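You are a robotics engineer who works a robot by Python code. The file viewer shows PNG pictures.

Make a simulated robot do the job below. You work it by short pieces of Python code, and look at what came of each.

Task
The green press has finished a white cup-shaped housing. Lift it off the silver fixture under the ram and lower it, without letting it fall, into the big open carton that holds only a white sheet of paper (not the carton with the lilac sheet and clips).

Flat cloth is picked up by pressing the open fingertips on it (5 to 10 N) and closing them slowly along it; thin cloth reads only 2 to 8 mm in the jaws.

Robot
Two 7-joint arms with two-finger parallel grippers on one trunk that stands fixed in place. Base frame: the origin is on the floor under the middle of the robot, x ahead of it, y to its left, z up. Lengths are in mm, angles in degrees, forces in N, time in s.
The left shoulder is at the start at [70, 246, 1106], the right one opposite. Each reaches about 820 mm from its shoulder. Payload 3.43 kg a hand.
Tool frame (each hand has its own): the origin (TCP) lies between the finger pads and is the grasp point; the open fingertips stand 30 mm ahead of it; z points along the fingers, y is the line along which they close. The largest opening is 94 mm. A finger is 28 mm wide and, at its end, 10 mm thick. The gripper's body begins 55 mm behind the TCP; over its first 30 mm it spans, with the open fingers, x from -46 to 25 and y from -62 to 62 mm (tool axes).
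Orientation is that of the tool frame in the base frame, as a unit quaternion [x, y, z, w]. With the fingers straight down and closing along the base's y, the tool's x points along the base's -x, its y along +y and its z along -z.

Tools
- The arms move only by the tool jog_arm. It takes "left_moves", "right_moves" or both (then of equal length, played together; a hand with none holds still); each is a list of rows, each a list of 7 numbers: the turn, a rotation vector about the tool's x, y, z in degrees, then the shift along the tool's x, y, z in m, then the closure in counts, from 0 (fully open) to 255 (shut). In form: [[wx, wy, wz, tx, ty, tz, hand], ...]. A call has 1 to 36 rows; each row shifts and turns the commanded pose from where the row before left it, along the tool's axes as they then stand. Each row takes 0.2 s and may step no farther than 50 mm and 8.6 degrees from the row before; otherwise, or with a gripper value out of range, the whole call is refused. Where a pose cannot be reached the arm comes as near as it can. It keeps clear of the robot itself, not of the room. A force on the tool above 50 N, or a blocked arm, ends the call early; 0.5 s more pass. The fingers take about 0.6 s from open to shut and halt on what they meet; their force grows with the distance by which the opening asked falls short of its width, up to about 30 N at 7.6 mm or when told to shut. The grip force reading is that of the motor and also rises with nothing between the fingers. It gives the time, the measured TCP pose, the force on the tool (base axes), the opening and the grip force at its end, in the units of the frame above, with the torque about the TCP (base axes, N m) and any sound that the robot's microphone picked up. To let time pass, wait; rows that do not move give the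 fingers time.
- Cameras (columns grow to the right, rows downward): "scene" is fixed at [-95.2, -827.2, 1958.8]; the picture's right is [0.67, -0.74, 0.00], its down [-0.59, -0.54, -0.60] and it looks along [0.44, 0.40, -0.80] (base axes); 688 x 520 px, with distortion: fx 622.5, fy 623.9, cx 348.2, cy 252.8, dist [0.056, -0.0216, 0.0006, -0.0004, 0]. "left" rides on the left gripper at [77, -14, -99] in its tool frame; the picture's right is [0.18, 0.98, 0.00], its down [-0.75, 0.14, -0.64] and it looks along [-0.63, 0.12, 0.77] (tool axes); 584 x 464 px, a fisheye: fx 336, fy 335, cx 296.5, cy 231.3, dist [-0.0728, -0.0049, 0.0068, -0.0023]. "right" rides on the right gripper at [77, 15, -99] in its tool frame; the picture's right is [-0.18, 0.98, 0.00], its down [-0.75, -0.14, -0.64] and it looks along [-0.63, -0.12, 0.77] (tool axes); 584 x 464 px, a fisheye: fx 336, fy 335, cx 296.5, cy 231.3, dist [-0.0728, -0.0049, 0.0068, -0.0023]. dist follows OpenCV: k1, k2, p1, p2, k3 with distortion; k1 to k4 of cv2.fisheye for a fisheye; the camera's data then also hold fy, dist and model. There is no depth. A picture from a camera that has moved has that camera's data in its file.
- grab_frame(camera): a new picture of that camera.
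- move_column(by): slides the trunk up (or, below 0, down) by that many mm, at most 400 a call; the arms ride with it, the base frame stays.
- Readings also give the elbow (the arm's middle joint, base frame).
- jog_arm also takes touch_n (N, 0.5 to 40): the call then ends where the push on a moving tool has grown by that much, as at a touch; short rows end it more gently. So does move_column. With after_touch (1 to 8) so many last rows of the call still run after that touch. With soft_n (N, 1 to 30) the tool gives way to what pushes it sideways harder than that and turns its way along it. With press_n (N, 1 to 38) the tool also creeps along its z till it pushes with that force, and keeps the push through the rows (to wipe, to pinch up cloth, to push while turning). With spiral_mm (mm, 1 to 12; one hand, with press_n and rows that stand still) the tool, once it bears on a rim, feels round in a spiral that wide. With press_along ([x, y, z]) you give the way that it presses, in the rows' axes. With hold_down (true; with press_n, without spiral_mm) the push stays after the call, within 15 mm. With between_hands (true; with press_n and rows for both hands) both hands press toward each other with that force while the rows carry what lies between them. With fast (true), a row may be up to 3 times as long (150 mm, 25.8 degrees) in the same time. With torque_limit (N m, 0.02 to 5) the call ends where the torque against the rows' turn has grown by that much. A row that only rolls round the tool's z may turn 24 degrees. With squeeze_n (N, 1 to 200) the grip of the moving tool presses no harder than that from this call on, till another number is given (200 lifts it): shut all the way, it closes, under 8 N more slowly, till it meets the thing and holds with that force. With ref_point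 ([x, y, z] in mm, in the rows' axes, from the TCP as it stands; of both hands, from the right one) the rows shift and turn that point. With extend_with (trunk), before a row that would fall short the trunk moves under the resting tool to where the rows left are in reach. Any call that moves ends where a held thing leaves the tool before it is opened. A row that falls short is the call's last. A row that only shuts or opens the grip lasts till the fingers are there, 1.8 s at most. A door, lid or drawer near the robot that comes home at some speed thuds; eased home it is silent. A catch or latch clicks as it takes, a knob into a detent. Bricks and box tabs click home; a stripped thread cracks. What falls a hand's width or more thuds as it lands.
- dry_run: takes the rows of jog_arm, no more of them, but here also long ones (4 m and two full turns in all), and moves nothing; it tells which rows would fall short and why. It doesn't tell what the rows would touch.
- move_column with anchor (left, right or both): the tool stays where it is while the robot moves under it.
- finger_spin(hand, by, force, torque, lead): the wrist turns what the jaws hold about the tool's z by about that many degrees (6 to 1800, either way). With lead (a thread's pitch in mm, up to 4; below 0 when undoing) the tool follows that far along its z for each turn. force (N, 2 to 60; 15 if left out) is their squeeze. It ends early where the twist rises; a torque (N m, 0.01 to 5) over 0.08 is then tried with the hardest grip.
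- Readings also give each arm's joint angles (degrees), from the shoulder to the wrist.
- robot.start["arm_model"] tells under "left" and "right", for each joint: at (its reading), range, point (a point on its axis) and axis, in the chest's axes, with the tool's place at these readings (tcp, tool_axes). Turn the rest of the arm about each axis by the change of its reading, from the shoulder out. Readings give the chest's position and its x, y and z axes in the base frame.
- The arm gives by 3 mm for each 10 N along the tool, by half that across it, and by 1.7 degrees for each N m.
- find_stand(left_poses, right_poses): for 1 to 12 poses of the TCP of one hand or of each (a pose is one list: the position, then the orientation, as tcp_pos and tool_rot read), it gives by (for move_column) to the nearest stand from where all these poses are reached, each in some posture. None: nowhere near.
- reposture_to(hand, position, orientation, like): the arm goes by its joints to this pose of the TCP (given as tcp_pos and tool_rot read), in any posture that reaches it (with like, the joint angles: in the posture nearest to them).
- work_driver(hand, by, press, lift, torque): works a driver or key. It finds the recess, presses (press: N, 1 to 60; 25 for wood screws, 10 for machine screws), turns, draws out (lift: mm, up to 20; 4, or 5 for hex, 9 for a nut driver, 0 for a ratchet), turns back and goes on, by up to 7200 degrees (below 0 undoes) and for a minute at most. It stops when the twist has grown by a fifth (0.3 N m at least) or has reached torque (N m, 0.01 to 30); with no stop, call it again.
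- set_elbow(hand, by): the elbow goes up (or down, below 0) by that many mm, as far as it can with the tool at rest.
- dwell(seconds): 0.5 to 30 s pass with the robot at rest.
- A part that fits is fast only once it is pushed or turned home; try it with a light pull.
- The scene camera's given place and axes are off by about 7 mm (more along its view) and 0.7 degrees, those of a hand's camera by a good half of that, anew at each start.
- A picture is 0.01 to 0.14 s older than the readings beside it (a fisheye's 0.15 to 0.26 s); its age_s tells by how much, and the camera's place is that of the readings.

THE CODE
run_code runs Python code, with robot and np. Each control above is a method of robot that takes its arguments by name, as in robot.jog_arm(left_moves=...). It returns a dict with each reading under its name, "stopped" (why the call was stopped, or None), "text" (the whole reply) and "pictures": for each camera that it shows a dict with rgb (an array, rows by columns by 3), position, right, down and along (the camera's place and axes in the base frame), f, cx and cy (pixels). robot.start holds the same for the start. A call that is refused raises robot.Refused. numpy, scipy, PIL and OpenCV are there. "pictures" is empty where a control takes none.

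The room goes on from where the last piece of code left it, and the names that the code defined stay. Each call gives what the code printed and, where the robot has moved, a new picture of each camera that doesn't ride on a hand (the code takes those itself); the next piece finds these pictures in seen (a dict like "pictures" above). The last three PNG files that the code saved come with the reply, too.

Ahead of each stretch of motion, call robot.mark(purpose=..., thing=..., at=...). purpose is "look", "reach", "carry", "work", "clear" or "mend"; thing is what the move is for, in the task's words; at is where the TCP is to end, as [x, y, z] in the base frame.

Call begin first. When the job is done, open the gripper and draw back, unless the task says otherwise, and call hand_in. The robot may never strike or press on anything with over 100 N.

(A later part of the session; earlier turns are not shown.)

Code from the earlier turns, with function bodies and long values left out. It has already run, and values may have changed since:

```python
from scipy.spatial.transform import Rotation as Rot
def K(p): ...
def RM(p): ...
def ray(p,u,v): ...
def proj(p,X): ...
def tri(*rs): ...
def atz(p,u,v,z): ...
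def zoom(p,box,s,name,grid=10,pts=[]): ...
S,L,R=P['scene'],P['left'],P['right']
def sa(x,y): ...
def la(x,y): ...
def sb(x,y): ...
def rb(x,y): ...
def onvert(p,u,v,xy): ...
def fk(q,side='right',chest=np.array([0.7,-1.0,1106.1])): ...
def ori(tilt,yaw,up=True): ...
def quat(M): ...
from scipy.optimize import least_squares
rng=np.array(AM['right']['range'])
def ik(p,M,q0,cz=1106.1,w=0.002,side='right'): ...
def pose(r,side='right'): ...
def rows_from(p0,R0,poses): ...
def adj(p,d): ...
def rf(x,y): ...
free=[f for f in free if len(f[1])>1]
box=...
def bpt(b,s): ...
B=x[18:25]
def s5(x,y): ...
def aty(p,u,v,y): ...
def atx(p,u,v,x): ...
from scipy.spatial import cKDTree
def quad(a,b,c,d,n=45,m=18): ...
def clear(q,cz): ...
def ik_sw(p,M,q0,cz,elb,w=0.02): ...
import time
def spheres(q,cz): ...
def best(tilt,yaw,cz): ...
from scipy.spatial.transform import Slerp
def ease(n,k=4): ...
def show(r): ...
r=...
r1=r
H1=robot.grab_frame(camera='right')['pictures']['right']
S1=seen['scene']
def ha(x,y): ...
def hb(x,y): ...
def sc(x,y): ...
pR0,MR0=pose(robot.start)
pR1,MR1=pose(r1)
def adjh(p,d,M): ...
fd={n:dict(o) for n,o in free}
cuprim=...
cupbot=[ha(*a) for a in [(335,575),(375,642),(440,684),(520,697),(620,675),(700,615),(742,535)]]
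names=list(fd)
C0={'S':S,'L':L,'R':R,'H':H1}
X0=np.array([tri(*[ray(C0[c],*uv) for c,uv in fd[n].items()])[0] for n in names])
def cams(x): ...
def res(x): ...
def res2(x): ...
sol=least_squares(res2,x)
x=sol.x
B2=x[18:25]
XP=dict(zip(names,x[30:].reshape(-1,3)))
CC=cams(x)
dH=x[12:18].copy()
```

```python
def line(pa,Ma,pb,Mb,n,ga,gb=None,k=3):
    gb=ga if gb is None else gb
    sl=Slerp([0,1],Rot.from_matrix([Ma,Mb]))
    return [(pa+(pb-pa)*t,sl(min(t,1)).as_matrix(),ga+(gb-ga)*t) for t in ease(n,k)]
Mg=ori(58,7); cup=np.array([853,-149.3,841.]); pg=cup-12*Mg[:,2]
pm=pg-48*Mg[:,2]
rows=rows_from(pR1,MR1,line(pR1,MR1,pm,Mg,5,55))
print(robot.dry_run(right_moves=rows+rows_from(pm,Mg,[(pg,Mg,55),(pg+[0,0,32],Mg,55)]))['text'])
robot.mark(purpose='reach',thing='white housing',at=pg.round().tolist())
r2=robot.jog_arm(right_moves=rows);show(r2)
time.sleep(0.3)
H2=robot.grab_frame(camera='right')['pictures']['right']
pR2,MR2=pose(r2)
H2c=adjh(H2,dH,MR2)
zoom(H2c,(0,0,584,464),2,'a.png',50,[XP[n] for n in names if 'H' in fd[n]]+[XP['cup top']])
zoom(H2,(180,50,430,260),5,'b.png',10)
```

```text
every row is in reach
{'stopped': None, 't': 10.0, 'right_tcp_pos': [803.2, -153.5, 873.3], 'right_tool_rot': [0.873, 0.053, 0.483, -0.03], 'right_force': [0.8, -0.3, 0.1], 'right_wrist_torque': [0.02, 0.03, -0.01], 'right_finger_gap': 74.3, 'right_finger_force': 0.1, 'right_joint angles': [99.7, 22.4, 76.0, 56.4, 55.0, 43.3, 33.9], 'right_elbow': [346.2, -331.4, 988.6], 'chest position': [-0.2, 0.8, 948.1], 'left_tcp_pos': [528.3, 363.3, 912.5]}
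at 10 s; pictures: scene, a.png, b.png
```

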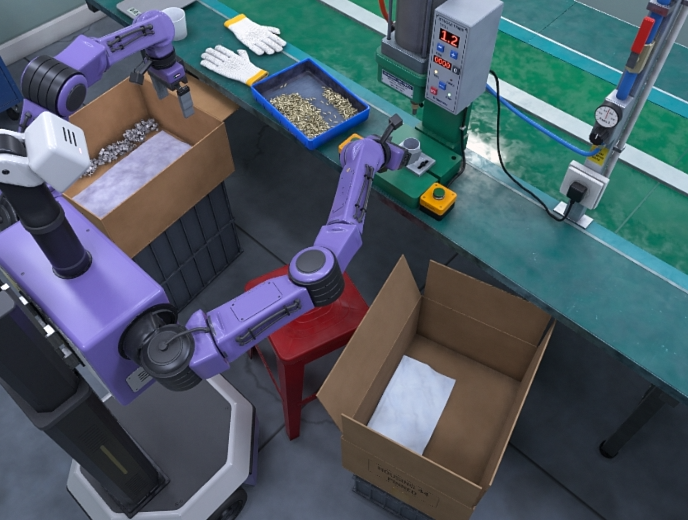

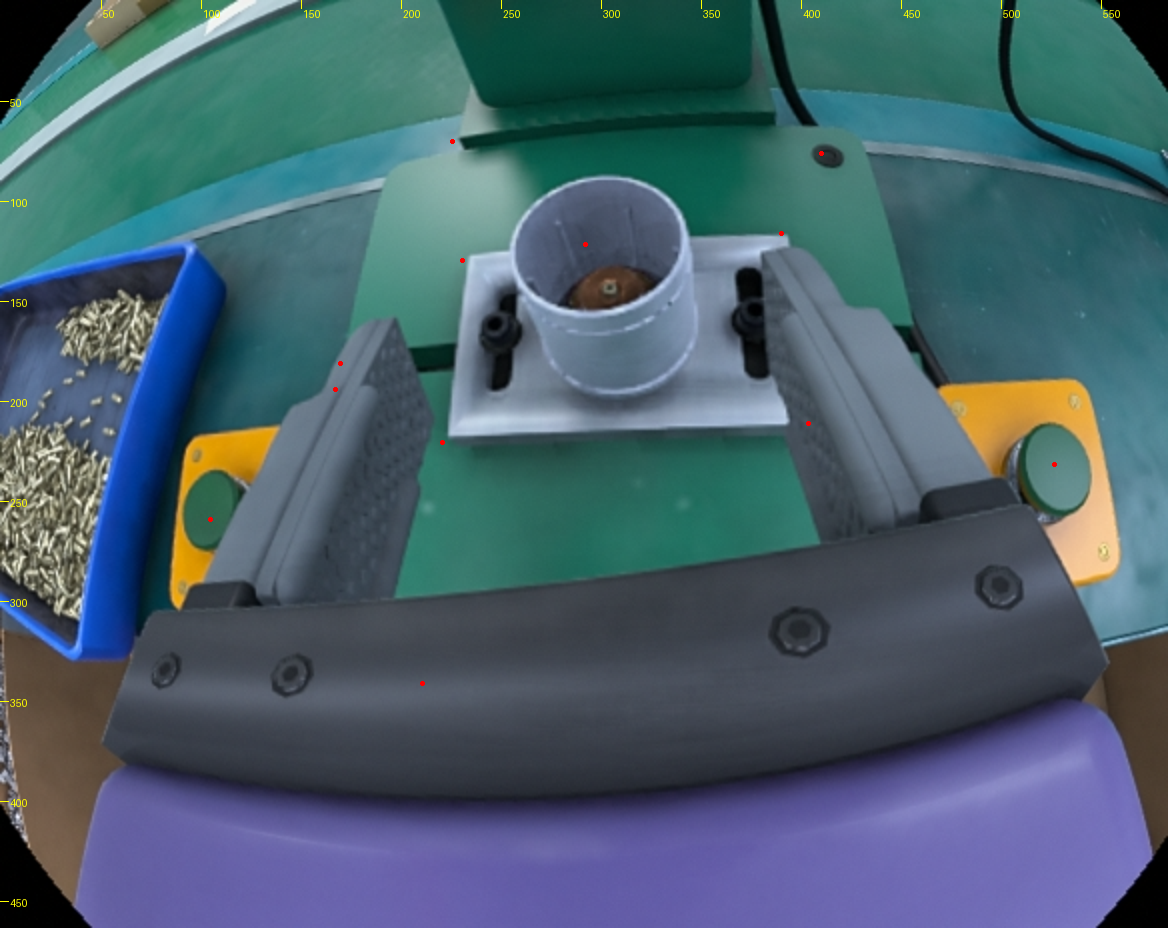

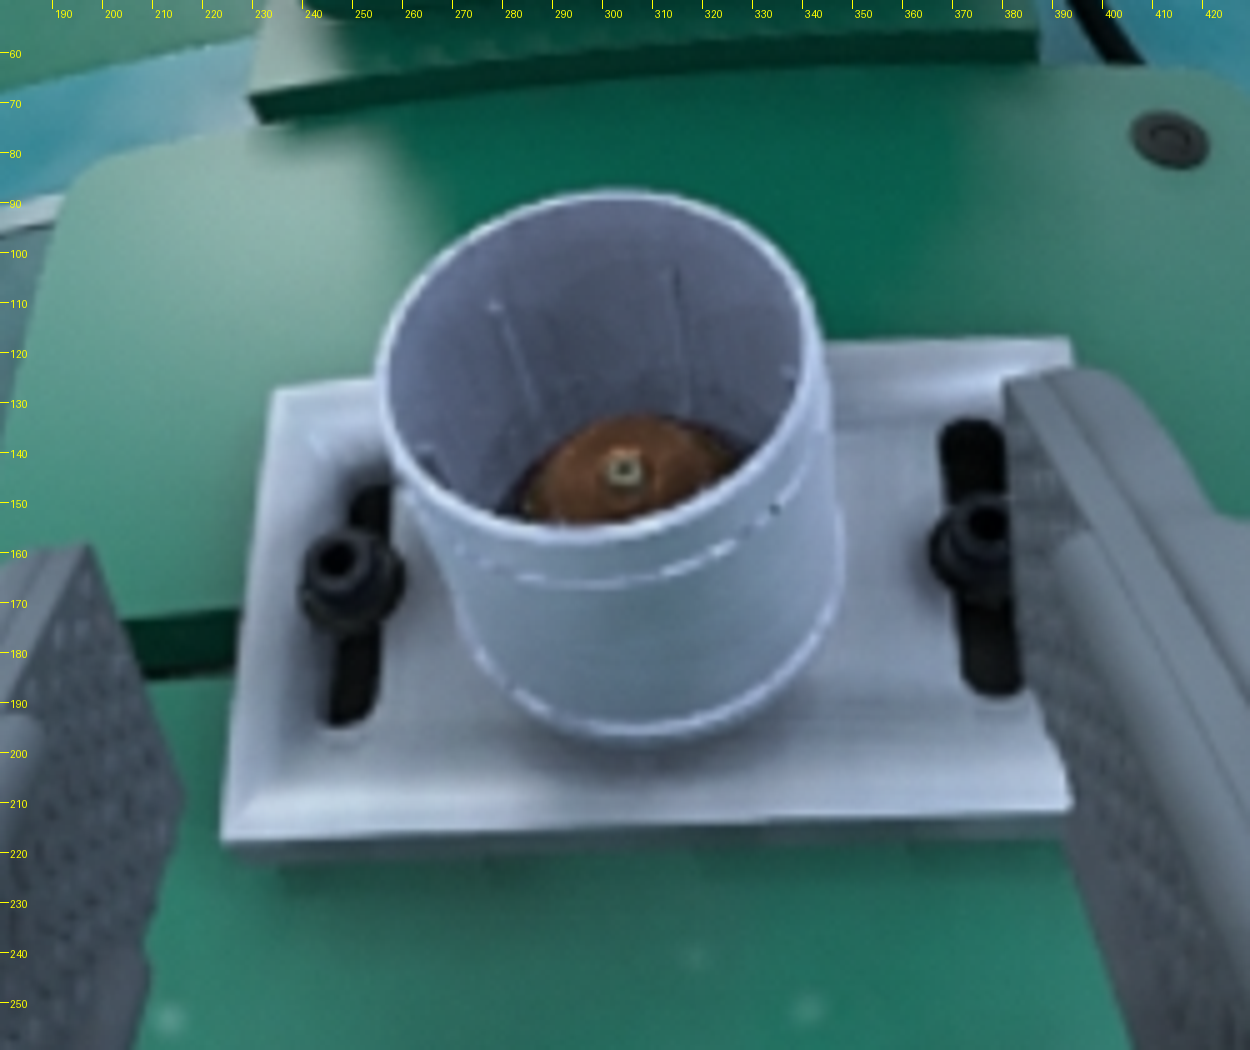

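```python
def gb(x,y): return (180+x/5-.5,50+y/5-.5)
fd['plate nearL']['G']=gb(221,841); fd['plate farL']['G']=gb(274,390); fd['plate farR']['G']=gb(1069,338); fd['hole']['G']=gb(1170,139); fd['col foot']['G']=gb(248,93)
fd['button R']['G']=rf(1057,468)
fd['boltL']={'H':ha(205,535),'G':gb(336,560)}; fd['boltR']={'H':ha(900,467),'G':gb(988,523)}
fd['spot1']={'H':hb(290,346),'G':gb(168,1019)}; fd['spot2']={'H':hb(691,317),'G':gb(808,1010)}
fd['rib']={'H':ha(370,245),'G':gb(495,305)}
fd['pin']={'H':ha(509,406),'G':gb(624,468)}
fd['screwR']={'H':rf(1012,403),'G':rf(1103,552),'S':sc(886,854)}
fd['screwL']={'H':rf(248,356),'G':rf(196,456),'L':la(654,614)}
cuprim2=[gb(*a) for a in [(381,385),(400,315),(460,243),(540,203),(620,192),(700,205),(770,255),(807,330),(800,405),(750,475),(680,520),(580,540),(480,517),(410,460)]]
cupbot2=[gb(*a) for a in [(462,630),(500,690),(570,732),(640,742),(730,720),(800,670),(840,595)]]
names=list(fd)
C0['G']=H2
X0=np.array([XP[n] if n in XP else tri(*[ray(C0[c],*uv) for c,uv in fd[n].items()])[0] for n in names])
def cams(x): return {'S':adj(S,x[:6]),'L':adj(L,x[6:12]),'R':adjh(R,x[12:18],MR0),'H':adj(adjh(H1,x[12:18],MR1),x[30:36]),'G':adj(adjh(H2,x[12:18],MR2),x[36:42])}
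def res3(x):
    C=cams(x); b=x[18:25]; e=x[25:30]; X=x[42:].reshape(-1,3)
    pr=[x[0:3]/5,x[3:6]/.45,x[6:9]/2.5,x[9:12]/.25,x[12:15]/2.5,x[15:18]/.25,x[30:33]/.7,x[33:36]/.2,x[36:39]/.7,x[39:42]/.2,[(e[2]-1)/.7,(e[3]-12)/8,(e[4]-28)/6]]
    r=[]
    for n,Xi in zip(names,X):
        for c,uv in fd[n].items(): r.append((proj(C[c],Xi)-uv)/(.5 if c in 'HG' else .7))
    for s,o in box:
        for c,uv in o.items(): r.append((proj(C[c],bpt(b,s))-uv)/1.)
    ct=X[0]
    for c,rm,bt in (('H',cuprim,cupbot),('G',cuprim2,cupbot2)):
        for uv in rm:
            o,d=ray(C[c],*uv);a=o+d*(ct[2]-o[2])/d[2];r.append([(np.linalg.norm(a[:2]-ct[:2])-e[0])/.4])
        for uv in bt:
            o,d=ray(C[c],*uv);a=o+d*(e[1]-o[2])/d[2];r.append([(np.linalg.norm(a[:2]-ct[:2])-e[0]-e[2])/.5])
    Hh=adjh(H1,x[12:18],MR1)
    r.append((proj(Hh,pR1+MR1@[e[3],-37.15,e[4]])-hb(190,235))/1.)
    r.append((proj(Hh,pR1+MR1@[e[3],37.15,e[4]])-hb(924,102))/1.)
    d=np.concatenate(r)
    return np.r_[np.concatenate(pr),np.sign(d)*np.sqrt(2*(np.sqrt(1+d*d)-1))]
sol=least_squares(res3,np.r_[x[:30],np.zeros(12),X0.ravel()],max_nfev=40)
x3=sol.x;print(x3[:18].reshape(3,6).round(2),x3[30:42].round(2));B2=x3[18:25];print(B2.round(1),x3[25:30].round(1))
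XP=dict(zip(names,x3[42:].reshape(-1,3)))
for n in names: print(n,XP[n].round(1))
CC=cams(x3);dH=x3[12:18].copy();dS=x3[:6].copy()
print(onvert(CC['S'],*sa(566,326),XP['cup top'][:2]))
print('in tool',MR2.T@(XP['cup top']-pR2), np.abs(sol.fun).max(), sol.cost)
```

```text
[[-2.11  4.28 -1.2   0.12  0.34  0.47]
 [-1.16  1.47  3.07 -0.1   0.07  0.17]
 [-5.04 -0.35  2.51 -0.19 -0.44  0.31]] [ 0.42 -0.9  -0.61  0.18  0.05 -0.44 -0.45  0.86  0.41 -0.25  0.08  0.23]
[ 539.7 -549.1   14.1  451.   332.   286.1  499.4] [ 20.8 813.3   1.8  17.9  20.6]
cup top [ 854.1 -150.7  857.2]
button L [799.1 -12.3 812.5]
plate nearL [824.6 -98.2 805.7]
plate nearR [ 825.5 -206.1  805.9]
slotL near [849.9 -50.3 797.3]
table seam [749.6 -72.7 753.9]
flapL far [ 699.2 -269.6  653.7]
flapFar L [ 729.7 -335.6  657.9]
flapR near [ 368.6 -771.1  663.2]
flapNear R [ 351.9 -761.3  658.7]
flapR far [ 790.7 -662.5  666.7]
paper farR [ 679.5 -514.7  286.2]
stool hole [511.5 -92.8 452.6]
Lcarton rim farR [708.5 447.6 664.7]
Lcarton rim farL [660.7 815.6 676.1]
Lflap farR [788.9 464.2 661. ]
Lflap farL [746.1 809.4 690. ]
plate farR [ 891.2 -205.8  806.5]
plate farL [889.5 -98.9 807.6]
hole [ 937.8 -229.7  798.1]
button R [ 806.1 -281.7  817.1]
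slotL far [860.8 -49.9 795.7]
col foot [961.  -82.3 799.5]
boltL [ 857.7 -112.6  813.7]
boltR [ 856.8 -190.9  816.3]
spot1 [804.1 -90.1 798.3]
spot2 [ 804.2 -167.9  798.3]
rib [ 868.8 -138.7  847.2]
pin [ 856.  -150.7  832.6]
screwR [ 781.7 -309.6  800.7]
screwL [823.2  13.7 800.8]
[ 854.  -150.5  952.1]
in tool [13.43191894  3.47559617 51.63066599] 2.1927305497819525 41.76202393418156
at 10 s; pictures: none, as the robot has not moved
```

```python
cup=np.array([854,-151.,843.]); pg=cup-12*Mg[:,2]
print(pg)
robot.mark(purpose='reach',thing='white housing',at=pg.round().tolist())
r3=robot.jog_arm(right_moves=rows_from(pR2,MR2,line(pR2,MR2,pg,Mg,5,55,80)));show(r3)
time.sleep(0.3)
H3=robot.grab_frame(camera='right')['pictures']['right']
pR3,MR3=pose(r3)
H3c=adjh(H3,dH,MR3)
circ=lambda c,rad,z,n=16:[[c[0]+rad*np.cos(a),c[1]+rad*np.sin(a),z] for a in np.linspace(0,2*np.pi,n,endpoint=False)]
zoom(H3c,(130,60,470,340),3,'a.png',20,circ(cup,20.8,857.2)+circ(cup,22.6,813.3))
```

```text
[ 843.89927751 -152.24021278  849.35903117]
{'stopped': None, 't': 11.5, 'right_tcp_pos': [843.5, -153.9, 847.9], 'right_tool_rot': [0.872, 0.056, 0.485, -0.028], 'right_force': [-0.6, -0.3, -0.3], 'right_wrist_torque': [0.01, 0.01, 0.0], 'right_finger_gap': 64.2, 'right_finger_force': 0.1, 'right_joint angles': [92.8, 9.7, 80.8, 31.2, 66.5, 37.9, 16.8], 'right_elbow': [358.8, -265.0, 957.4], 'chest position': [-0.3, 0.7, 948.1], 'left_tcp_pos': [528.1, 363.2, 912.6]}
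at 11 s; pictures: scene, a.png
```

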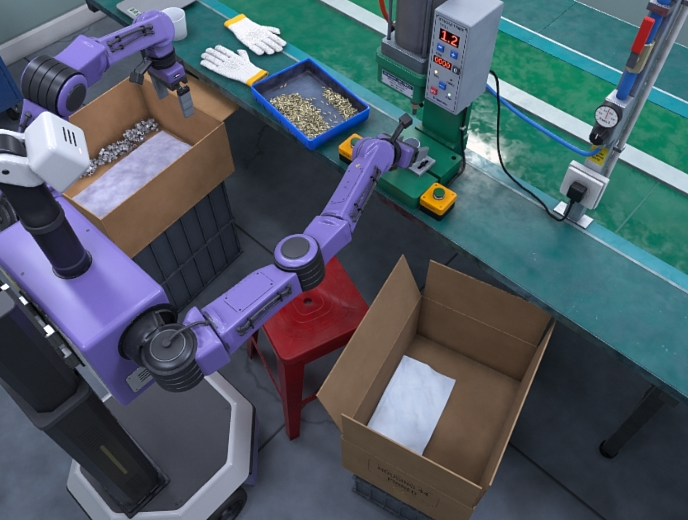

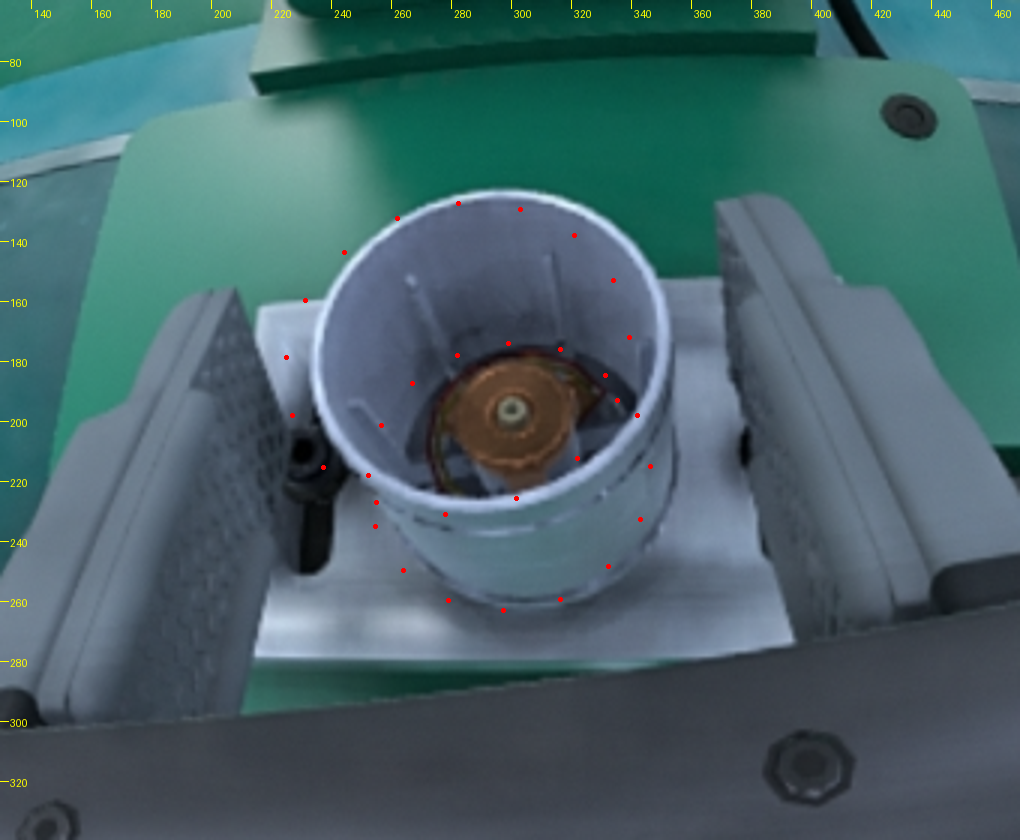

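```python
def g3(x,y): return (130+x/3-.5,60+y/3-.5)
rim3=[g3(*a) for a in [(316,365),(335,295),(390,230),(450,200),(505,192),(570,205),(630,250),(662,320),(650,395),(605,457),(540,495),(470,506),(400,485),(340,430)]]
def f(v):
    out=[]
    for uv in rim3:
        o,d=ray(H3c,*uv);a=o+d*(v[2]-o[2])/d[2];out.append(np.linalg.norm(a[:2]-v[:2])-20.8)
    return out
s=least_squares(f,[854,-151,857]);ct3=s.x;print(ct3.round(1),np.round(s.fun,1),'tool',(MR3.T@(ct3-pR3)).round(1))
for uv,yy in ((g3(235,288),-32.1),(g3(715,203),32.1)):
    o,d=ray(H3c,*uv);o=MR3.T@(o-pR3);d=MR3.T@d
    print((o+d*(yy-o[1])/d[1]).round(1),(o+d*(21-o[2])/d[2]).round(1))
```

```text
[ 855.1 -155.1  857.4] [ 0.2 -0.2  0.   0.2  0.2  0.  -0.3 -0.1 -0.1  0.1  0.2  0.3 -0.2 -0.4] tool [14.   2.7  4.6]
[ 18.3 -32.1  23.6] [ 19.4 -31.1  21. ]
[23.7 32.1 11.2] [19.4 33.6 21. ]
at 11 s; pictures: none, as the robot has not moved
```

```python
robot.mark(purpose='reach',thing='white housing',at=(pR3+MR3@[0,1.5,0]).round().tolist())
r4=robot.jog_arm(right_moves=[[0,0,0,0,0.0015,0,105],[0,0,0,0,0,0,255]],squeeze_n=18);show(r4)
time.sleep(0.3)
H4=robot.grab_frame(camera='right')['pictures']['right']
zoom(H4,(130,60,470,340),3,'a.png',20)
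```

```text
{'stopped': None, 't': 12.6, 'right_tcp_pos': [844.4, -156.6, 849.1], 'right_tool_rot': [0.872, 0.055, 0.485, -0.027], 'right_force': [-0.4, -0.7, -1.0], 'right_wrist_torque': [0.03, -0.05, 0.01], 'right_finger_gap': 43.7, 'right_finger_force': 17.5, 'right_joint angles': [92.7, 9.5, 81.1, 30.5, 67.0, 37.8, 16.0], 'right_elbow': [358.7, -263.1, 957.6], 'chest position': [-0.2, 0.8, 948.1], 'left_tcp_pos': [528.2, 363.3, 912.5]}
at 13 s; pictures: scene, a.png
```

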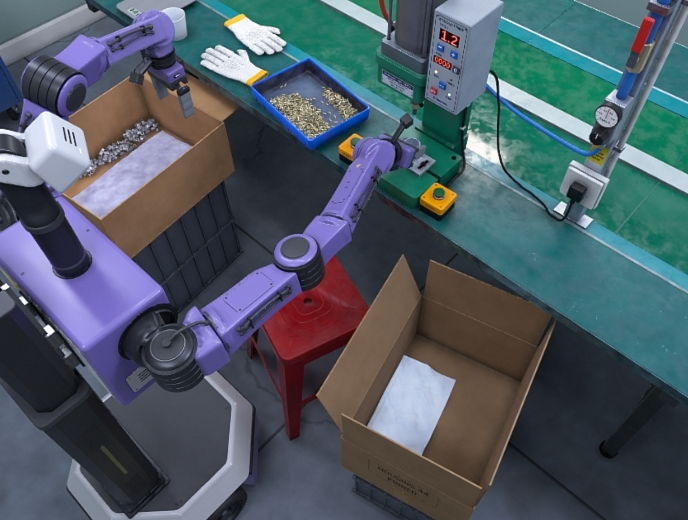

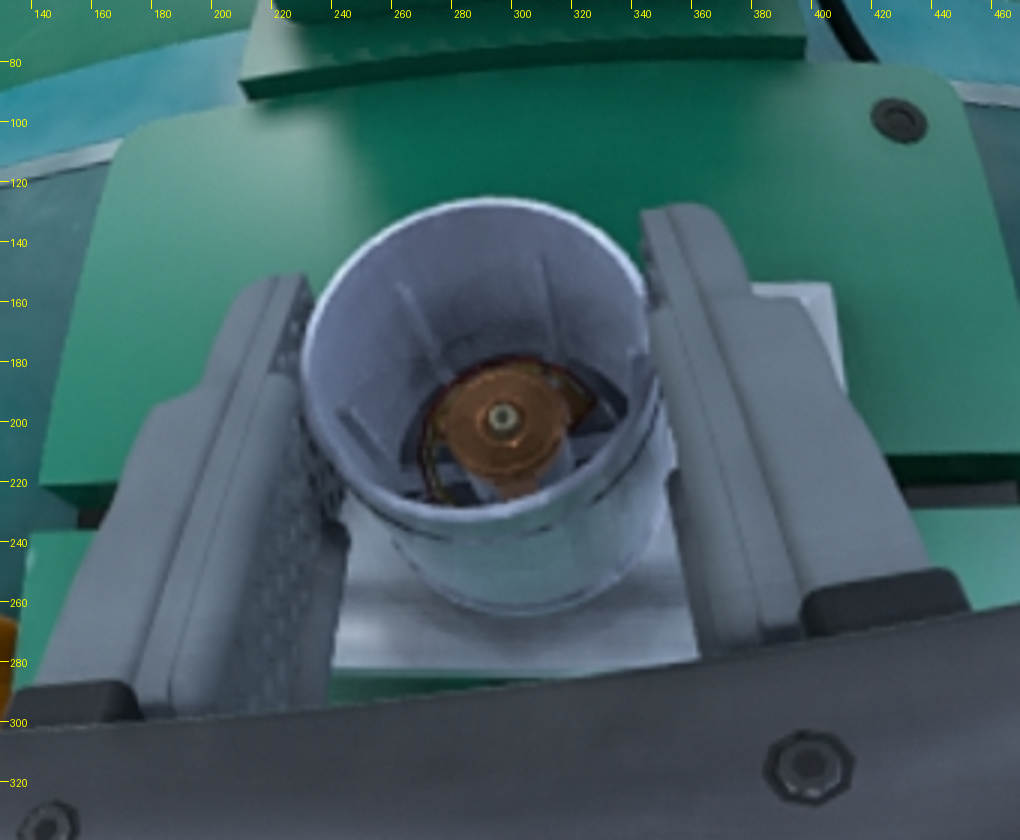

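```python
pR4,MR4=pose(r4)
pl=pR4+[0,0,30]
robot.mark(purpose='carry',thing='white housing',at=pl.round().tolist())
r5=robot.jog_arm(right_moves=rows_from(pR4,MR4,line(pR4,MR4,pl,MR4,6,255,k=2)),touch_n=10);show(r5)
time.sleep(0.3)
H5=robot.grab_frame(camera='right')['pictures']['right']
zoom(H5,(130,60,470,340),3,'a.png',20)
S5=robot.grab_frame(camera='scene')['pictures']['scene']
zoom(S5,(350,80,470,200),8,'b.png',10)
```

```text
{'stopped': None, 't': 14.4, 'right_tcp_pos': [842.9, -154.9, 878.7], 'right_tool_rot': [0.872, 0.055, 0.485, -0.027], 'right_force': [-0.3, 0.4, 0.5], 'right_wrist_torque': [0.01, 0.02, 0.0], 'right_finger_gap': 43.7, 'right_finger_force': 17.0, 'right_joint angles': [95.3, 9.4, 81.6, 30.3, 68.2, 40.8, 13.3], 'right_elbow': [360.5, -267.1, 968.7], 'chest position': [-0.3, 0.8, 948.1], 'left_tcp_pos': [528.2, 363.3, 912.5]}
at 14 s; pictures: scene, a.png, b.png
```

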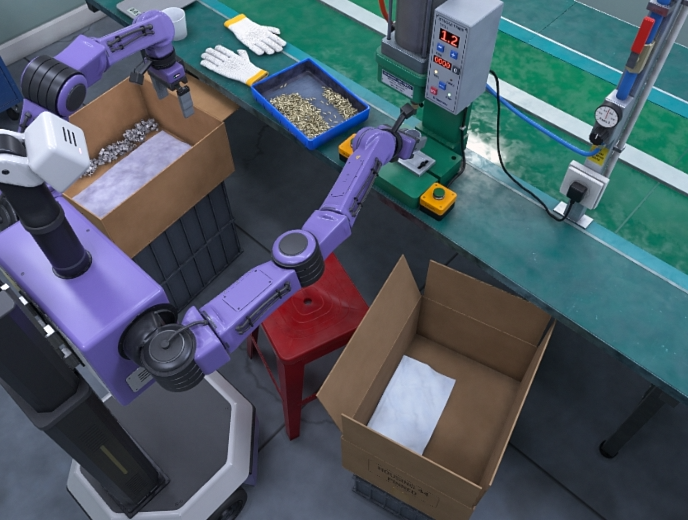

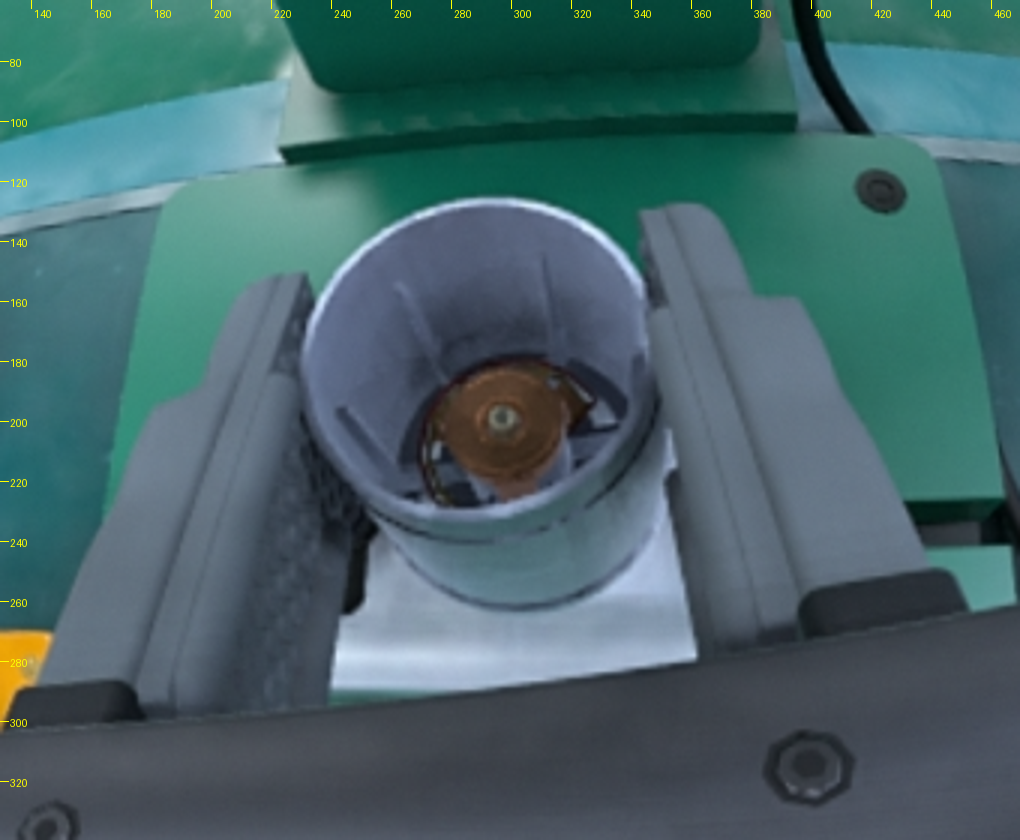

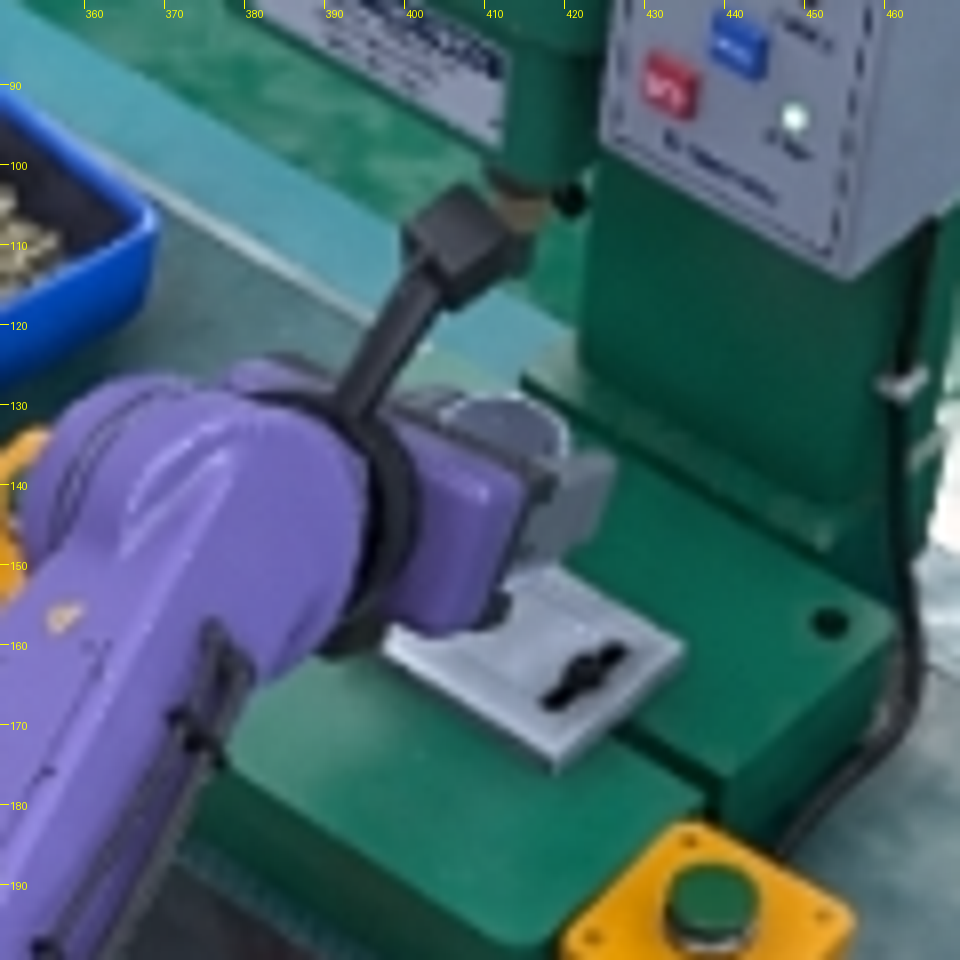

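```python
L5=robot.grab_frame(camera='left')['pictures']['left']
pL0,ML0=pose(robot.start,'left')
L5c=adj(L5,x3[6:12]); Sc=CC['S']; Rc=CC['R']
S5c=adj(S5,dS)
zoom(S5c,(300,360,400,480),8,'a.png',10,[bpt(B2,(-1,1,1)),bpt(B2,(-1,1,0))])
zoom(Rc,(200,15,290,75),12,'b.png',10,[bpt(B2,(-1,1,1)),bpt(B2,(-1,1,0))])
zoom(L5c,(0,0,584,464),2,'c.png',50,[XP['flapL far'],[267,-383,657],[268,-450,665]])
```

```text
at 14 s; pictures: a.png, b.png, c.png
```

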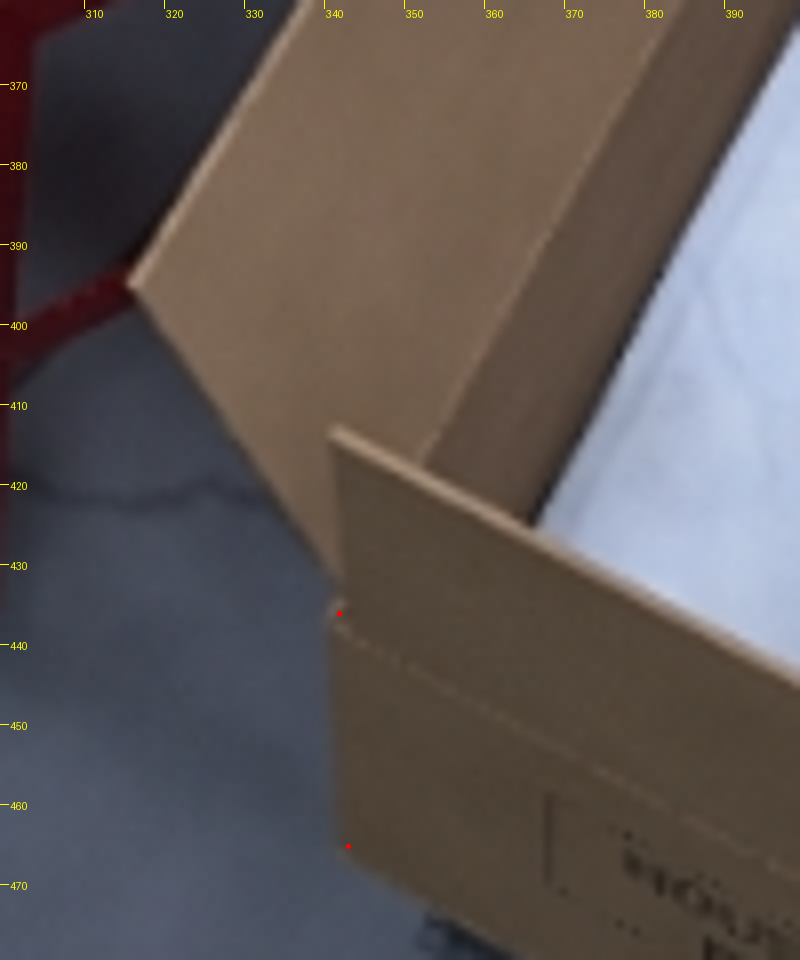

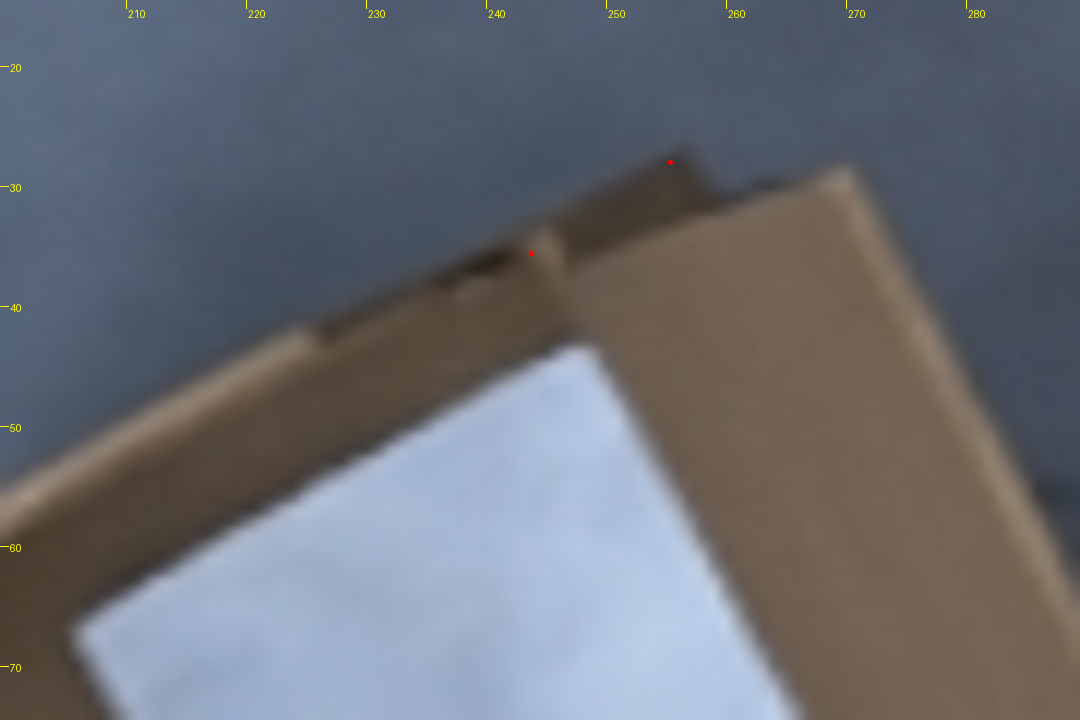

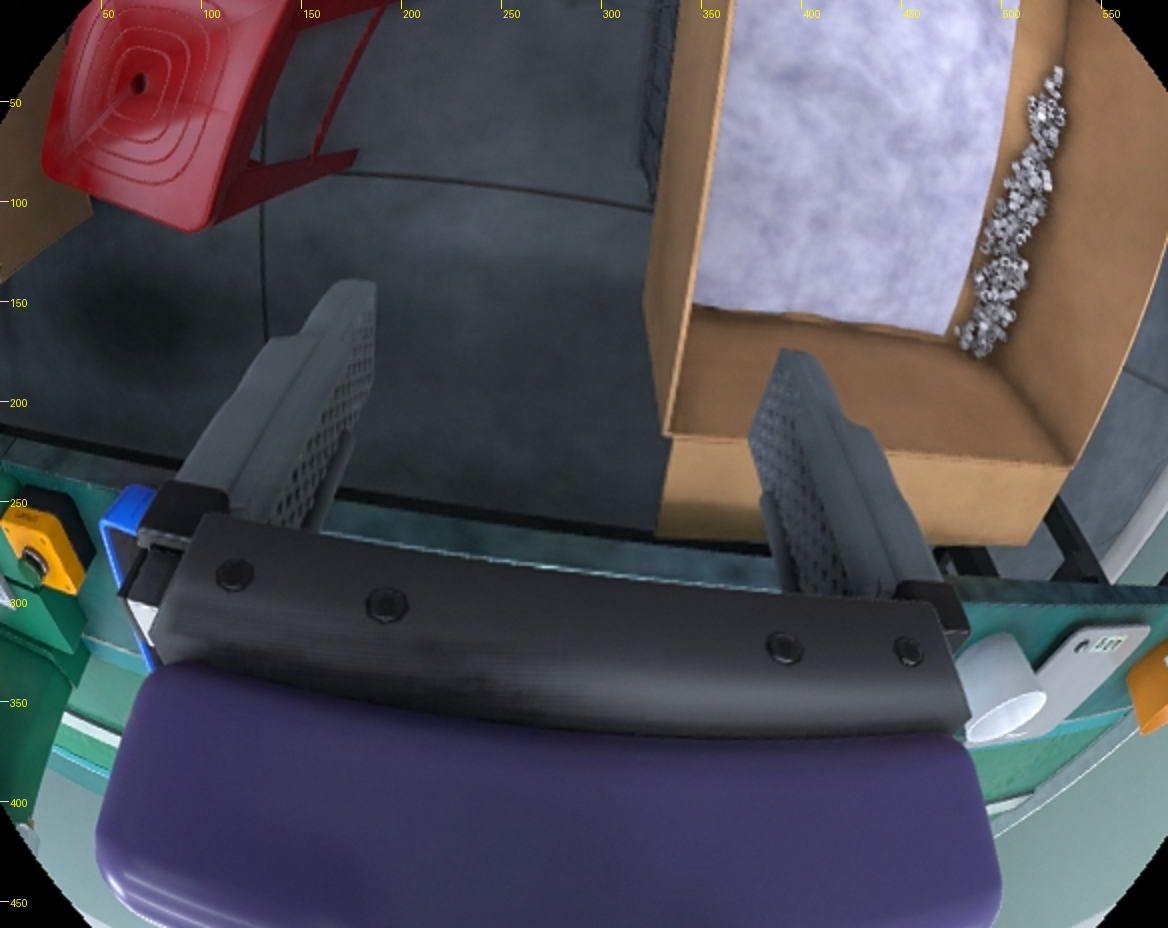

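```python
def a8(x,y): return (300+x/8-.5,360+y/8-.5)
def b12(x,y): return (200+x/12-.5,15+y/12-.5)
fLn=tri(ray(S5c,*a8(130,284)),ray(Rc,*b12(848,170)));fNl=tri(ray(S5c,*a8(333,430)),ray(Rc,*b12(308,338)))
print(fLn,fNl,tri(ray(S5c,*a8(333,610)),ray(Rc,*b12(545,232))))
print('Lcarton',tri(ray(CC['L'],*rf(650,327)),ray(L5c,*rf(667,433))),tri(ray(CC['L'],*rf(1003,373)),ray(L5c,*rf(1074,467))))
rim=[bpt(B2,s+(1,)) for s in [(1,1),(1,-1),(-1,-1),(-1,1)]];flo=[bpt(B2,s+(0,)) for s in [(1,1),(1,-1),(-1,-1),(-1,1)]]
print(np.round(rim))
W=[quad(flo[i],flo[(i+1)%4],rim[(i+1)%4],rim[i]) for i in range(4)]
W+=[quad(rim[0],rim[1],[800,-652,660],XP['flapFar L']),quad(rim[1],rim[2],XP['flapR near'],XP['flapR far']),quad(rim[2],rim[3],fNl[0],XP['flapNear R']),quad(rim[3],rim[0],XP['flapL far'],fLn[0])]
W+=[quad([750,-50,753],[750,-900,753],[750,-900,700],[750,-50,700],60,5)]
W=np.vstack(W);WT=cKDTree(W)
ZF=286+36
def best(tilt,yaw,cz,zf=ZF):
    M=ori(tilt,yaw);ch=np.array([.7,-1,cz])
    def f(q):
        a,b,pts,_=fk(q,'right',ch);s=spheres(q,cz)
        d=WT.query(np.array([a_[0] for a_ in s]))[0]-np.array([a_[1] for a_ in s])
        return np.r_[(a[2]-zf)*3,np.degrees(Rot.from_matrix(M.T@b).as_rotvec())*10,np.exp(-d/12)*10]
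    p=np.array([400,-520,0])+190*M[:,2];p[2]=zf
    q,e=ik_sw(p,M,np.array([87,34,-7,69,150,-56,35.]),cz,np.array([400,-300,1200]),0.005)
    s=least_squares(f,q,bounds=(rng[:,0]+1,rng[:,1]-1),max_nfev=60);q=s.x
    c=clear(q,cz);a,b,pts,_=fk(q,'right',ch)
    print(tilt,yaw,cz,'clear',round(c[0]),c[1],'q',q.round(),'tcp',a.round(),'wrist',pts[5].round(),'elb',pts[3].round())
    return q
for tilt in (58,50):
    for cz in (760,790):
        for yaw in (-30,-10,10):
            best(tilt,yaw,cz)
```

```text
(array([ 269.2, -375.5,  650.2]), [0.5, 0.5]) (array([ 274.2, -448.5,  658.7]), [0.5, 0.5]) (array([ 278.4, -440.3,  499.9]), [1.4, 1.4])
Lcarton (array([716.7, 451.7, 647. ]), [0.8, 0.8]) (array([671.5, 839.2, 650.6]), [0.6, 0.6])
[[ 718. -333.  499.]
 [ 799. -655.  499.]
 [ 361. -765.  499.]
 [ 281. -443.  499.]]
58 -30 760 clear -34 fore q [ 39.  68.  96.  69. 163. -32. -40.] tcp [ 539. -600.  319.] wrist [ 395. -524.  416.] elb [ 160. -504.  655.]
58 -10 760 clear 20 fore0 q [ 89.  32.  -9.  71. 161. -54.  35.] tcp [ 557. -545.  322.] wrist [ 398. -517.  423.] elb [ 313. -405.  728.]
58 10 760 clear 20 fore0 q [ 89.  32.  -9.  71. 142. -62.  41.] tcp [ 557. -491.  322.] wrist [ 398. -519.  423.] elb [ 313. -405.  727.]
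58 -30 790 clear -35 fore q [ 37.  62.  97.  63. 163. -31. -41.] tcp [ 543. -587.  316.] wrist [ 402. -511.  418.] elb [ 172. -488.  662.]
58 -10 790 clear 18 fore0 q [ 82.  32.  -6.  65. 162. -54.  36.] tcp [ 553. -544.  322.] wrist [ 395. -516.  423.] elb [ 309. -402.  727.]
58 10 790 clear 18 fore0 q [ 82.  32.  -6.  65. 144. -62.  42.] tcp [ 554. -490.  322.] wrist [ 395. -518.  423.] elb [ 309. -402.  726.]
50 -30 760 clear 17 fore0 q [ 88.  33. -13.  62. 163. -32.  40.] tcp [ 542. -638.  322.] wrist [ 416. -565.  444.] elb [ 308. -411.  723.]
50 -10 760 clear 33 fore0 q [ 93.  31. -13.  73. 152. -46.  40.] tcp [ 546. -551.  322.] wrist [ 403. -525.  444.] elb [ 318. -400.  744.]
50 10 760 clear 32 fore0 q [ 93.  30. -14.  73. 136. -55.  45.] tcp [ 545. -503.  322.] wrist [ 402. -528.  444.] elb [ 318. -400.  743.]
50 -30 790 clear 11 fore0 q [ 80.  33.  -9.  54. 163. -30.  40.] tcp [ 544. -636.  322.] wrist [ 418. -564.  445.] elb [ 301. -410.  720.]
50 -10 790 clear 31 fore0 q [ 86.  30. -11.  67. 154. -46.  41.] tcp [ 543. -551.  322.] wrist [ 400. -526.  444.] elb [ 315. -399.  743.]
50 10 790 clear 31 fore0 q [ 86.  30. -11.  67. 137. -55.  45.] tcp [ 542. -501.  322.] wrist [ 399. -527.  444.] elb [ 315. -398.  743.]
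at 14 s; pictures: none, as the robot has not moved
```

```python
qf=best(58,8,770)
pf,Mf,ptsf,_=fk(qf,'right',np.array([.7,-1,770]))
Mf=ori(58,8)
ch=np.array([.7,-1,948.])
# min-norm walk up from the final posture (at the present trunk height)
q=qf.copy();chain=[]
for z in np.arange(500,781,20):
    q,e=ik(np.array([pf[0],pf[1],z]),Mf,q,948,w=0.02);chain.append((z,q.copy()))
    print(z,q.round(),round(e,2),fk(q,'right',ch)[2][3].round(),clear(q,948))
pR5,MR5=pose(r5)
q5=np.array(r5['right_joint angles'])
pb=np.array([690,-190,890.]);Mb=ori(58,5)
q=q5.copy()
for p_,M_,_ in line(pR5,MR5,pb,Mb,12,255): q,e=ik(p_,M_,q,948,w=0.02)
qb=q;print('back',qb.round())
qa=dict(chain)[760]
for t in np.linspace(0,1,11):
    q=qb+(qa-qb)*t;a,b,pts,_=fk(q,'right',ch)
    up=b@MR5.T@[0,0,1]
    print(round(t,1),a.round(),'cup lean',np.degrees(np.arccos(up[2])).round(),'cam',(a+b@[85,17,-110]).round(),'elb',pts[3].round(),clear(q,948))
```

```text
58 8 770 clear 19 fore0 q [ 87.  32.  -8.  69. 144. -61.  41.] tcp [ 557. -496.  322.] wrist [ 398. -518.  423.] elb [ 312. -404.  727.]
500 [ 87.  32.  -8.  69. 144. -61.  41.] 0.0 [ 312. -404.  905.] (np.float64(40.363143939148515), 'wrist')
520 [ 92.  32. -10.  73. 144. -61.  40.] 0.0 [ 313. -406.  926.] (np.float64(41.36826901764378), 'wrist')
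540 [ 96.  32. -12.  78. 143. -61.  40.] 0.0 [ 314. -407.  946.] (np.float64(42.33586454061842), 'wrist')
560 [101.  32. -14.  81. 142. -61.  40.] 0.0 [ 313. -407.  966.] (np.float64(43.258807608109734), 'wrist')
580 [105.  31. -17.  85. 142. -61.  40.] 0.0 [ 312. -406.  985.] (np.float64(45.56899997236262), 'wrist')
600 [110.  31. -19.  88. 141. -60.  40.] 0.0 [ 310. -404. 1004.] (np.float64(51.477599086295285), 'wrist')
620 [114.  30. -21.  91. 140. -60.  41.] 0.0 [ 307. -401. 1022.] (np.float64(60.45622117287658), 'wrist')
640 [118.  29. -23.  93. 138. -59.  42.] 0.0 [ 303. -397. 1039.] (np.float64(71.8792871283438), 'wrist')
660 [121.  28. -25.  96. 137. -59.  44.] 0.0 [ 298. -393. 1056.] (np.float64(85.17087393053282), 'wrist')
680 [125.  26. -27.  98. 136. -58.  45.] 0.0 [ 293. -388. 1072.] (np.float64(99.86556670446376), 'wrist')
700 [128.  25. -29. 100. 134. -58.  47.] 0.0 [ 288. -382. 1087.] (np.float64(115.61145454645236), 'wrist')
720 [132.  23. -31. 101. 132. -57.  49.] 0.0 [ 282. -376. 1102.] (np.float64(132.15024308065117), 'wrist')
740 [135.  22. -32. 103. 130. -57.  51.] 0.0 [ 275. -369. 1116.] (np.float64(144.95819445733787), 'body')
760 [138.  20. -34. 104. 128. -56.  54.] 0.0 [ 268. -362. 1128.] (np.float64(155.11311566664705), 'fing')
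780 [140.  18. -35. 105. 125. -56.  57.] 0.0 [ 261. -355. 1140.] (np.float64(156.40772704402883), 'fing')
back [110.  45.  72.  96.  37.  56.  51.]
0.0 [ 690. -190.  890.] cup lean 0.0 cam [ 643. -211. 1020.] elb [ 285. -433. 1014.] (np.float64(115.54844972939799), 'fing')
0.1 [ 675. -168.  831.] cup lean 6.0 cam [ 644. -191.  966.] elb [ 289. -424. 1023.] (np.float64(69.21356592895258), 'fing')
0.2 [ 656. -160.  778.] cup lean 11.0 cam [ 640. -187.  915.] elb [ 292. -416. 1031.] (np.float64(54.51340498900073), 'fing')
0.3 [ 635. -167.  733.] cup lean 15.0 cam [ 632. -196.  870.] elb [ 294. -409. 1041.] (np.float64(71.96142417718117), 'fing')
0.4 [ 616. -187.  698.] cup lean 18.0 cam [ 622. -220.  834.] elb [ 294. -402. 1051.] (np.float64(54.946942466072116), 'fing')
0.5 [ 601. -219.  674.] cup lean 20.0 cam [ 611. -255.  809.] elb [ 294. -395. 1063.] (np.float64(21.524023084519584), 'fing')
0.6 [ 589. -261.  663.] cup lean 21.0 cam [ 599. -301.  797.] elb [ 291. -389. 1074.] (np.float64(-16.426519296160496), 'fing')
0.7 [ 582. -312.  665.] cup lean 19.0 cam [ 585. -353.  799.] elb [ 288. -382. 1087.] (np.float64(-3.9647677528374032), 'fing')
0.8 [ 576. -370.  682.] cup lean 15.0 cam [ 567. -410.  816.] elb [ 283. -376. 1100.] (np.float64(20.675482290137147), 'fing')
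0.9 [ 569. -432.  713.] cup lean 9.0 cam [ 543. -467.  847.] elb [ 276. -369. 1114.] (np.float64(87.29937014335843), 'fing')
1.0 [ 557. -496.  760.] cup lean 0.0 cam [ 512. -519.  890.] elb [ 268. -362. 1128.] (np.float64(155.11311566664682), 'fing')
at 14 s; pictures: none, as the robot has not moved
```

```python
from scipy.interpolate import CubicSpline
def smooth(wp,Ma,Mb,n,g,k=4):
    wp=np.array(wp,float);d=np.r_[0,np.cumsum(np.linalg.norm(np.diff(wp,axis=0),axis=1))]
    from scipy.interpolate import PchipInterpolator
    cs=PchipInterpolator(d/d[-1],wp);sl=Slerp([0,1],Rot.from_matrix([Ma,Mb]))
    return [(cs(min(t,1)),sl(min(t,1)).as_matrix(),g) for t in ease(n,k)]
def simjog(q,ps,cz=948):
    for p_,M_,_ in ps: q,e=ik(p_,M_,q,cz,w=0.02)
    return q
def simlin(qa,qb,cz=948,verbose=False):
    ch=np.array([.7,-1,cz]);o=[]
    for t in np.linspace(0,1,21):
        q=qa+(qb-qa)*t;a,b,pts,_=fk(q,'right',ch);up=b@MR5.T@[0,0,1]
        o.append(np.r_[a,np.degrees(np.arccos(min(1,up[2]))),clear(q,cz)[0]])
    o=np.array(o)
    if verbose: print(o[::2].round())
    return 'zmin %.0f lean %.0f clear %.0f ymax %.0f xmax %.0f'%(o[:,2].min(),o[:,3].max(),o[:,4].min(),o[:,1].max(),o[:,0].max())
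for pb in ([620,-400,885],[580,-500,885],[600,-540,885]):
    ps=smooth([pR5,pR5+[-70,-8,3],[700,-230,885],pb],MR5,Mf,18,255)
    qb=simjog(q5,ps);print(pb,qb.round())
    for z in (640,700,760):
        print('   ',z,simlin(qb,dict(chain)[z]))
```

```text
[620, -400, 885] [113.  81.  71. 105.  61.  44.  15.]
    640 zmin 596 lean 21 clear -26 ymax -294 xmax 627
    700 zmin 632 lean 20 clear -23 ymax -276 xmax 626
    760 zmin 663 lean 19 clear -13 ymax -263 xmax 627
[580, -500, 885] [114.  93.  73. 100.  79.  45. -12.]
    640 zmin 600 lean 17 clear -2 ymax -355 xmax 617
    700 zmin 637 lean 16 clear -11 ymax -332 xmax 618
    760 zmin 670 lean 15 clear -1 ymax -315 xmax 620
[600, -540, 885] [113.  88.  73.  89.  89.  44. -24.]
    640 zmin 608 lean 12 clear 25 ymax -388 xmax 642
    700 zmin 647 lean 11 clear 20 ymax -364 xmax 644
    760 zmin 682 lean 10 clear 22 ymax -346 xmax 647
at 14 s; pictures: none, as the robot has not moved
```

```python
pb=np.array([725,-180,884.]);Mb=MR5
qb=simjog(q5,line(pR5,MR5,pb,Mb,8,255));print(qb.round())
ch=np.array([.7,-1,948.])
def route_cost(v,zend=700,nv=1):
    qs_=[qb]+[v[7*i:7*i+7] for i in range(nv)]+[dict(chain)[zend]]
    r=[]
    for qa_,qb_ in zip(qs_[:-1],qs_[1:]):
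        A=fk(qa_,'right',ch)[0];Bp=fk(qb_,'right',ch)[0]
        for t in np.linspace(0,1,9)[1:]:
            q=qa_+(qb_-qa_)*t;a,b,pts,_=fk(q,'right',ch);up=b@MR5.T@[0,0,1]
            r+=list((a-(A+(Bp-A)*t))/15)+list(up[:2]*57/4)
            r.append(np.exp(-(WT.query(a-[0,0,15])[0]-30)/25)*60)
            r.append(max(0,a[0]-725)/3)
        r+=list((qb_-qa_)/25)+list((Bp-A)/50)
    return np.array(r)
routes={}
for zend in (700,760):
    v0=ik(np.array([640,-380,850.]),ori(58,0),(qb+dict(chain)[zend])/2,948)[0]
    s=least_squares(route_cost,v0,args=(zend,1),max_nfev=50)
    qv=s.x;routes[zend]=qv;print(zend,qv.round(),s.cost)
    print(simlin(qb,qv,verbose=True));print(simlin(qv,dict(chain)[zend],verbose=True))
```

```text
[106.  40.  73.  86.  42.  51.  46.]
700 [165.  57.  -3. 106. 101.   3.  19.] 67.17093171220911
[[ 725. -180.  884.    0.  102.]
 [ 718. -195.  883.    3.  101.]
 [ 709. -214.  881.    6.  101.]
 [ 700. -237.  880.    7.  102.]
 [ 690. -262.  878.    8.  106.]
 [ 679. -288.  877.    8.  109.]
 [ 666. -315.  876.    7.  114.]
 [ 652. -340.  876.    5.  120.]
 [ 638. -365.  874.    3.  127.]
 [ 623. -388.  873.    1.  135.]
 [ 609. -410.  870.    4.  144.]]
zmin 870 lean 8 clear 101 ymax -180 xmax 725
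[[ 609. -410.  870.    4.  144.]
 [ 607. -418.  844.    4.  130.]
 [ 603. -428.  819.    4.  121.]
 [ 599. -438.  796.    5.  118.]
 [ 593. -448.  775.    5.  121.]
 [ 587. -458.  757.    4.  126.]
 [ 581. -468.  741.    4.  131.]
 [ 574. -477.  728.    3.  127.]
 [ 568. -485.  717.    2.  124.]
 [ 562. -491.  708.    1.  123.]
 [ 557. -496.  700.    0.  116.]]
zmin 700 lean 5 clear 116 ymax -410 xmax 609
760 [167.  56.  -4. 105. 101.   5.  20.] 64.81889749220969
[[ 725. -180.  884.    0.  102.]
 [ 718. -196.  884.    3.  102.]
 [ 710. -216.  883.    6.  103.]
 [ 701. -239.  883.    7.  105.]
 [ 691. -265.  883.    8.  108.]
 [ 680. -293.  883.    8.  114.]
 [ 668. -320.  883.    7.  119.]
 [ 654. -347.  883.    5.  126.]
 [ 640. -374.  883.    2.  133.]
 [ 625. -398.  882.    1.  141.]
 [ 610. -421.  880.    5.  151.]]
zmin 880 lean 8 clear 102 ymax -180 xmax 725
[[ 610. -421.  880.    5.  151.]
 [ 607. -428.  858.    4.  138.]
 [ 604. -436.  837.    4.  130.]
 [ 599. -445.  819.    4.  126.]
 [ 593. -454.  803.    4.  127.]
 [ 587. -463.  789.    4.  130.]
 [ 580. -472.  779.    3.  135.]
 [ 574. -480.  770.    3.  141.]
 [ 568. -486.  765.    2.  146.]
 [ 562. -492.  761.    1.  151.]
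 [ 557. -496.  760.    0.  155.]]
zmin 760 lean 5 clear 126 ymax -421 xmax 610
at 14 s; pictures: none, as the robot has not moved
```

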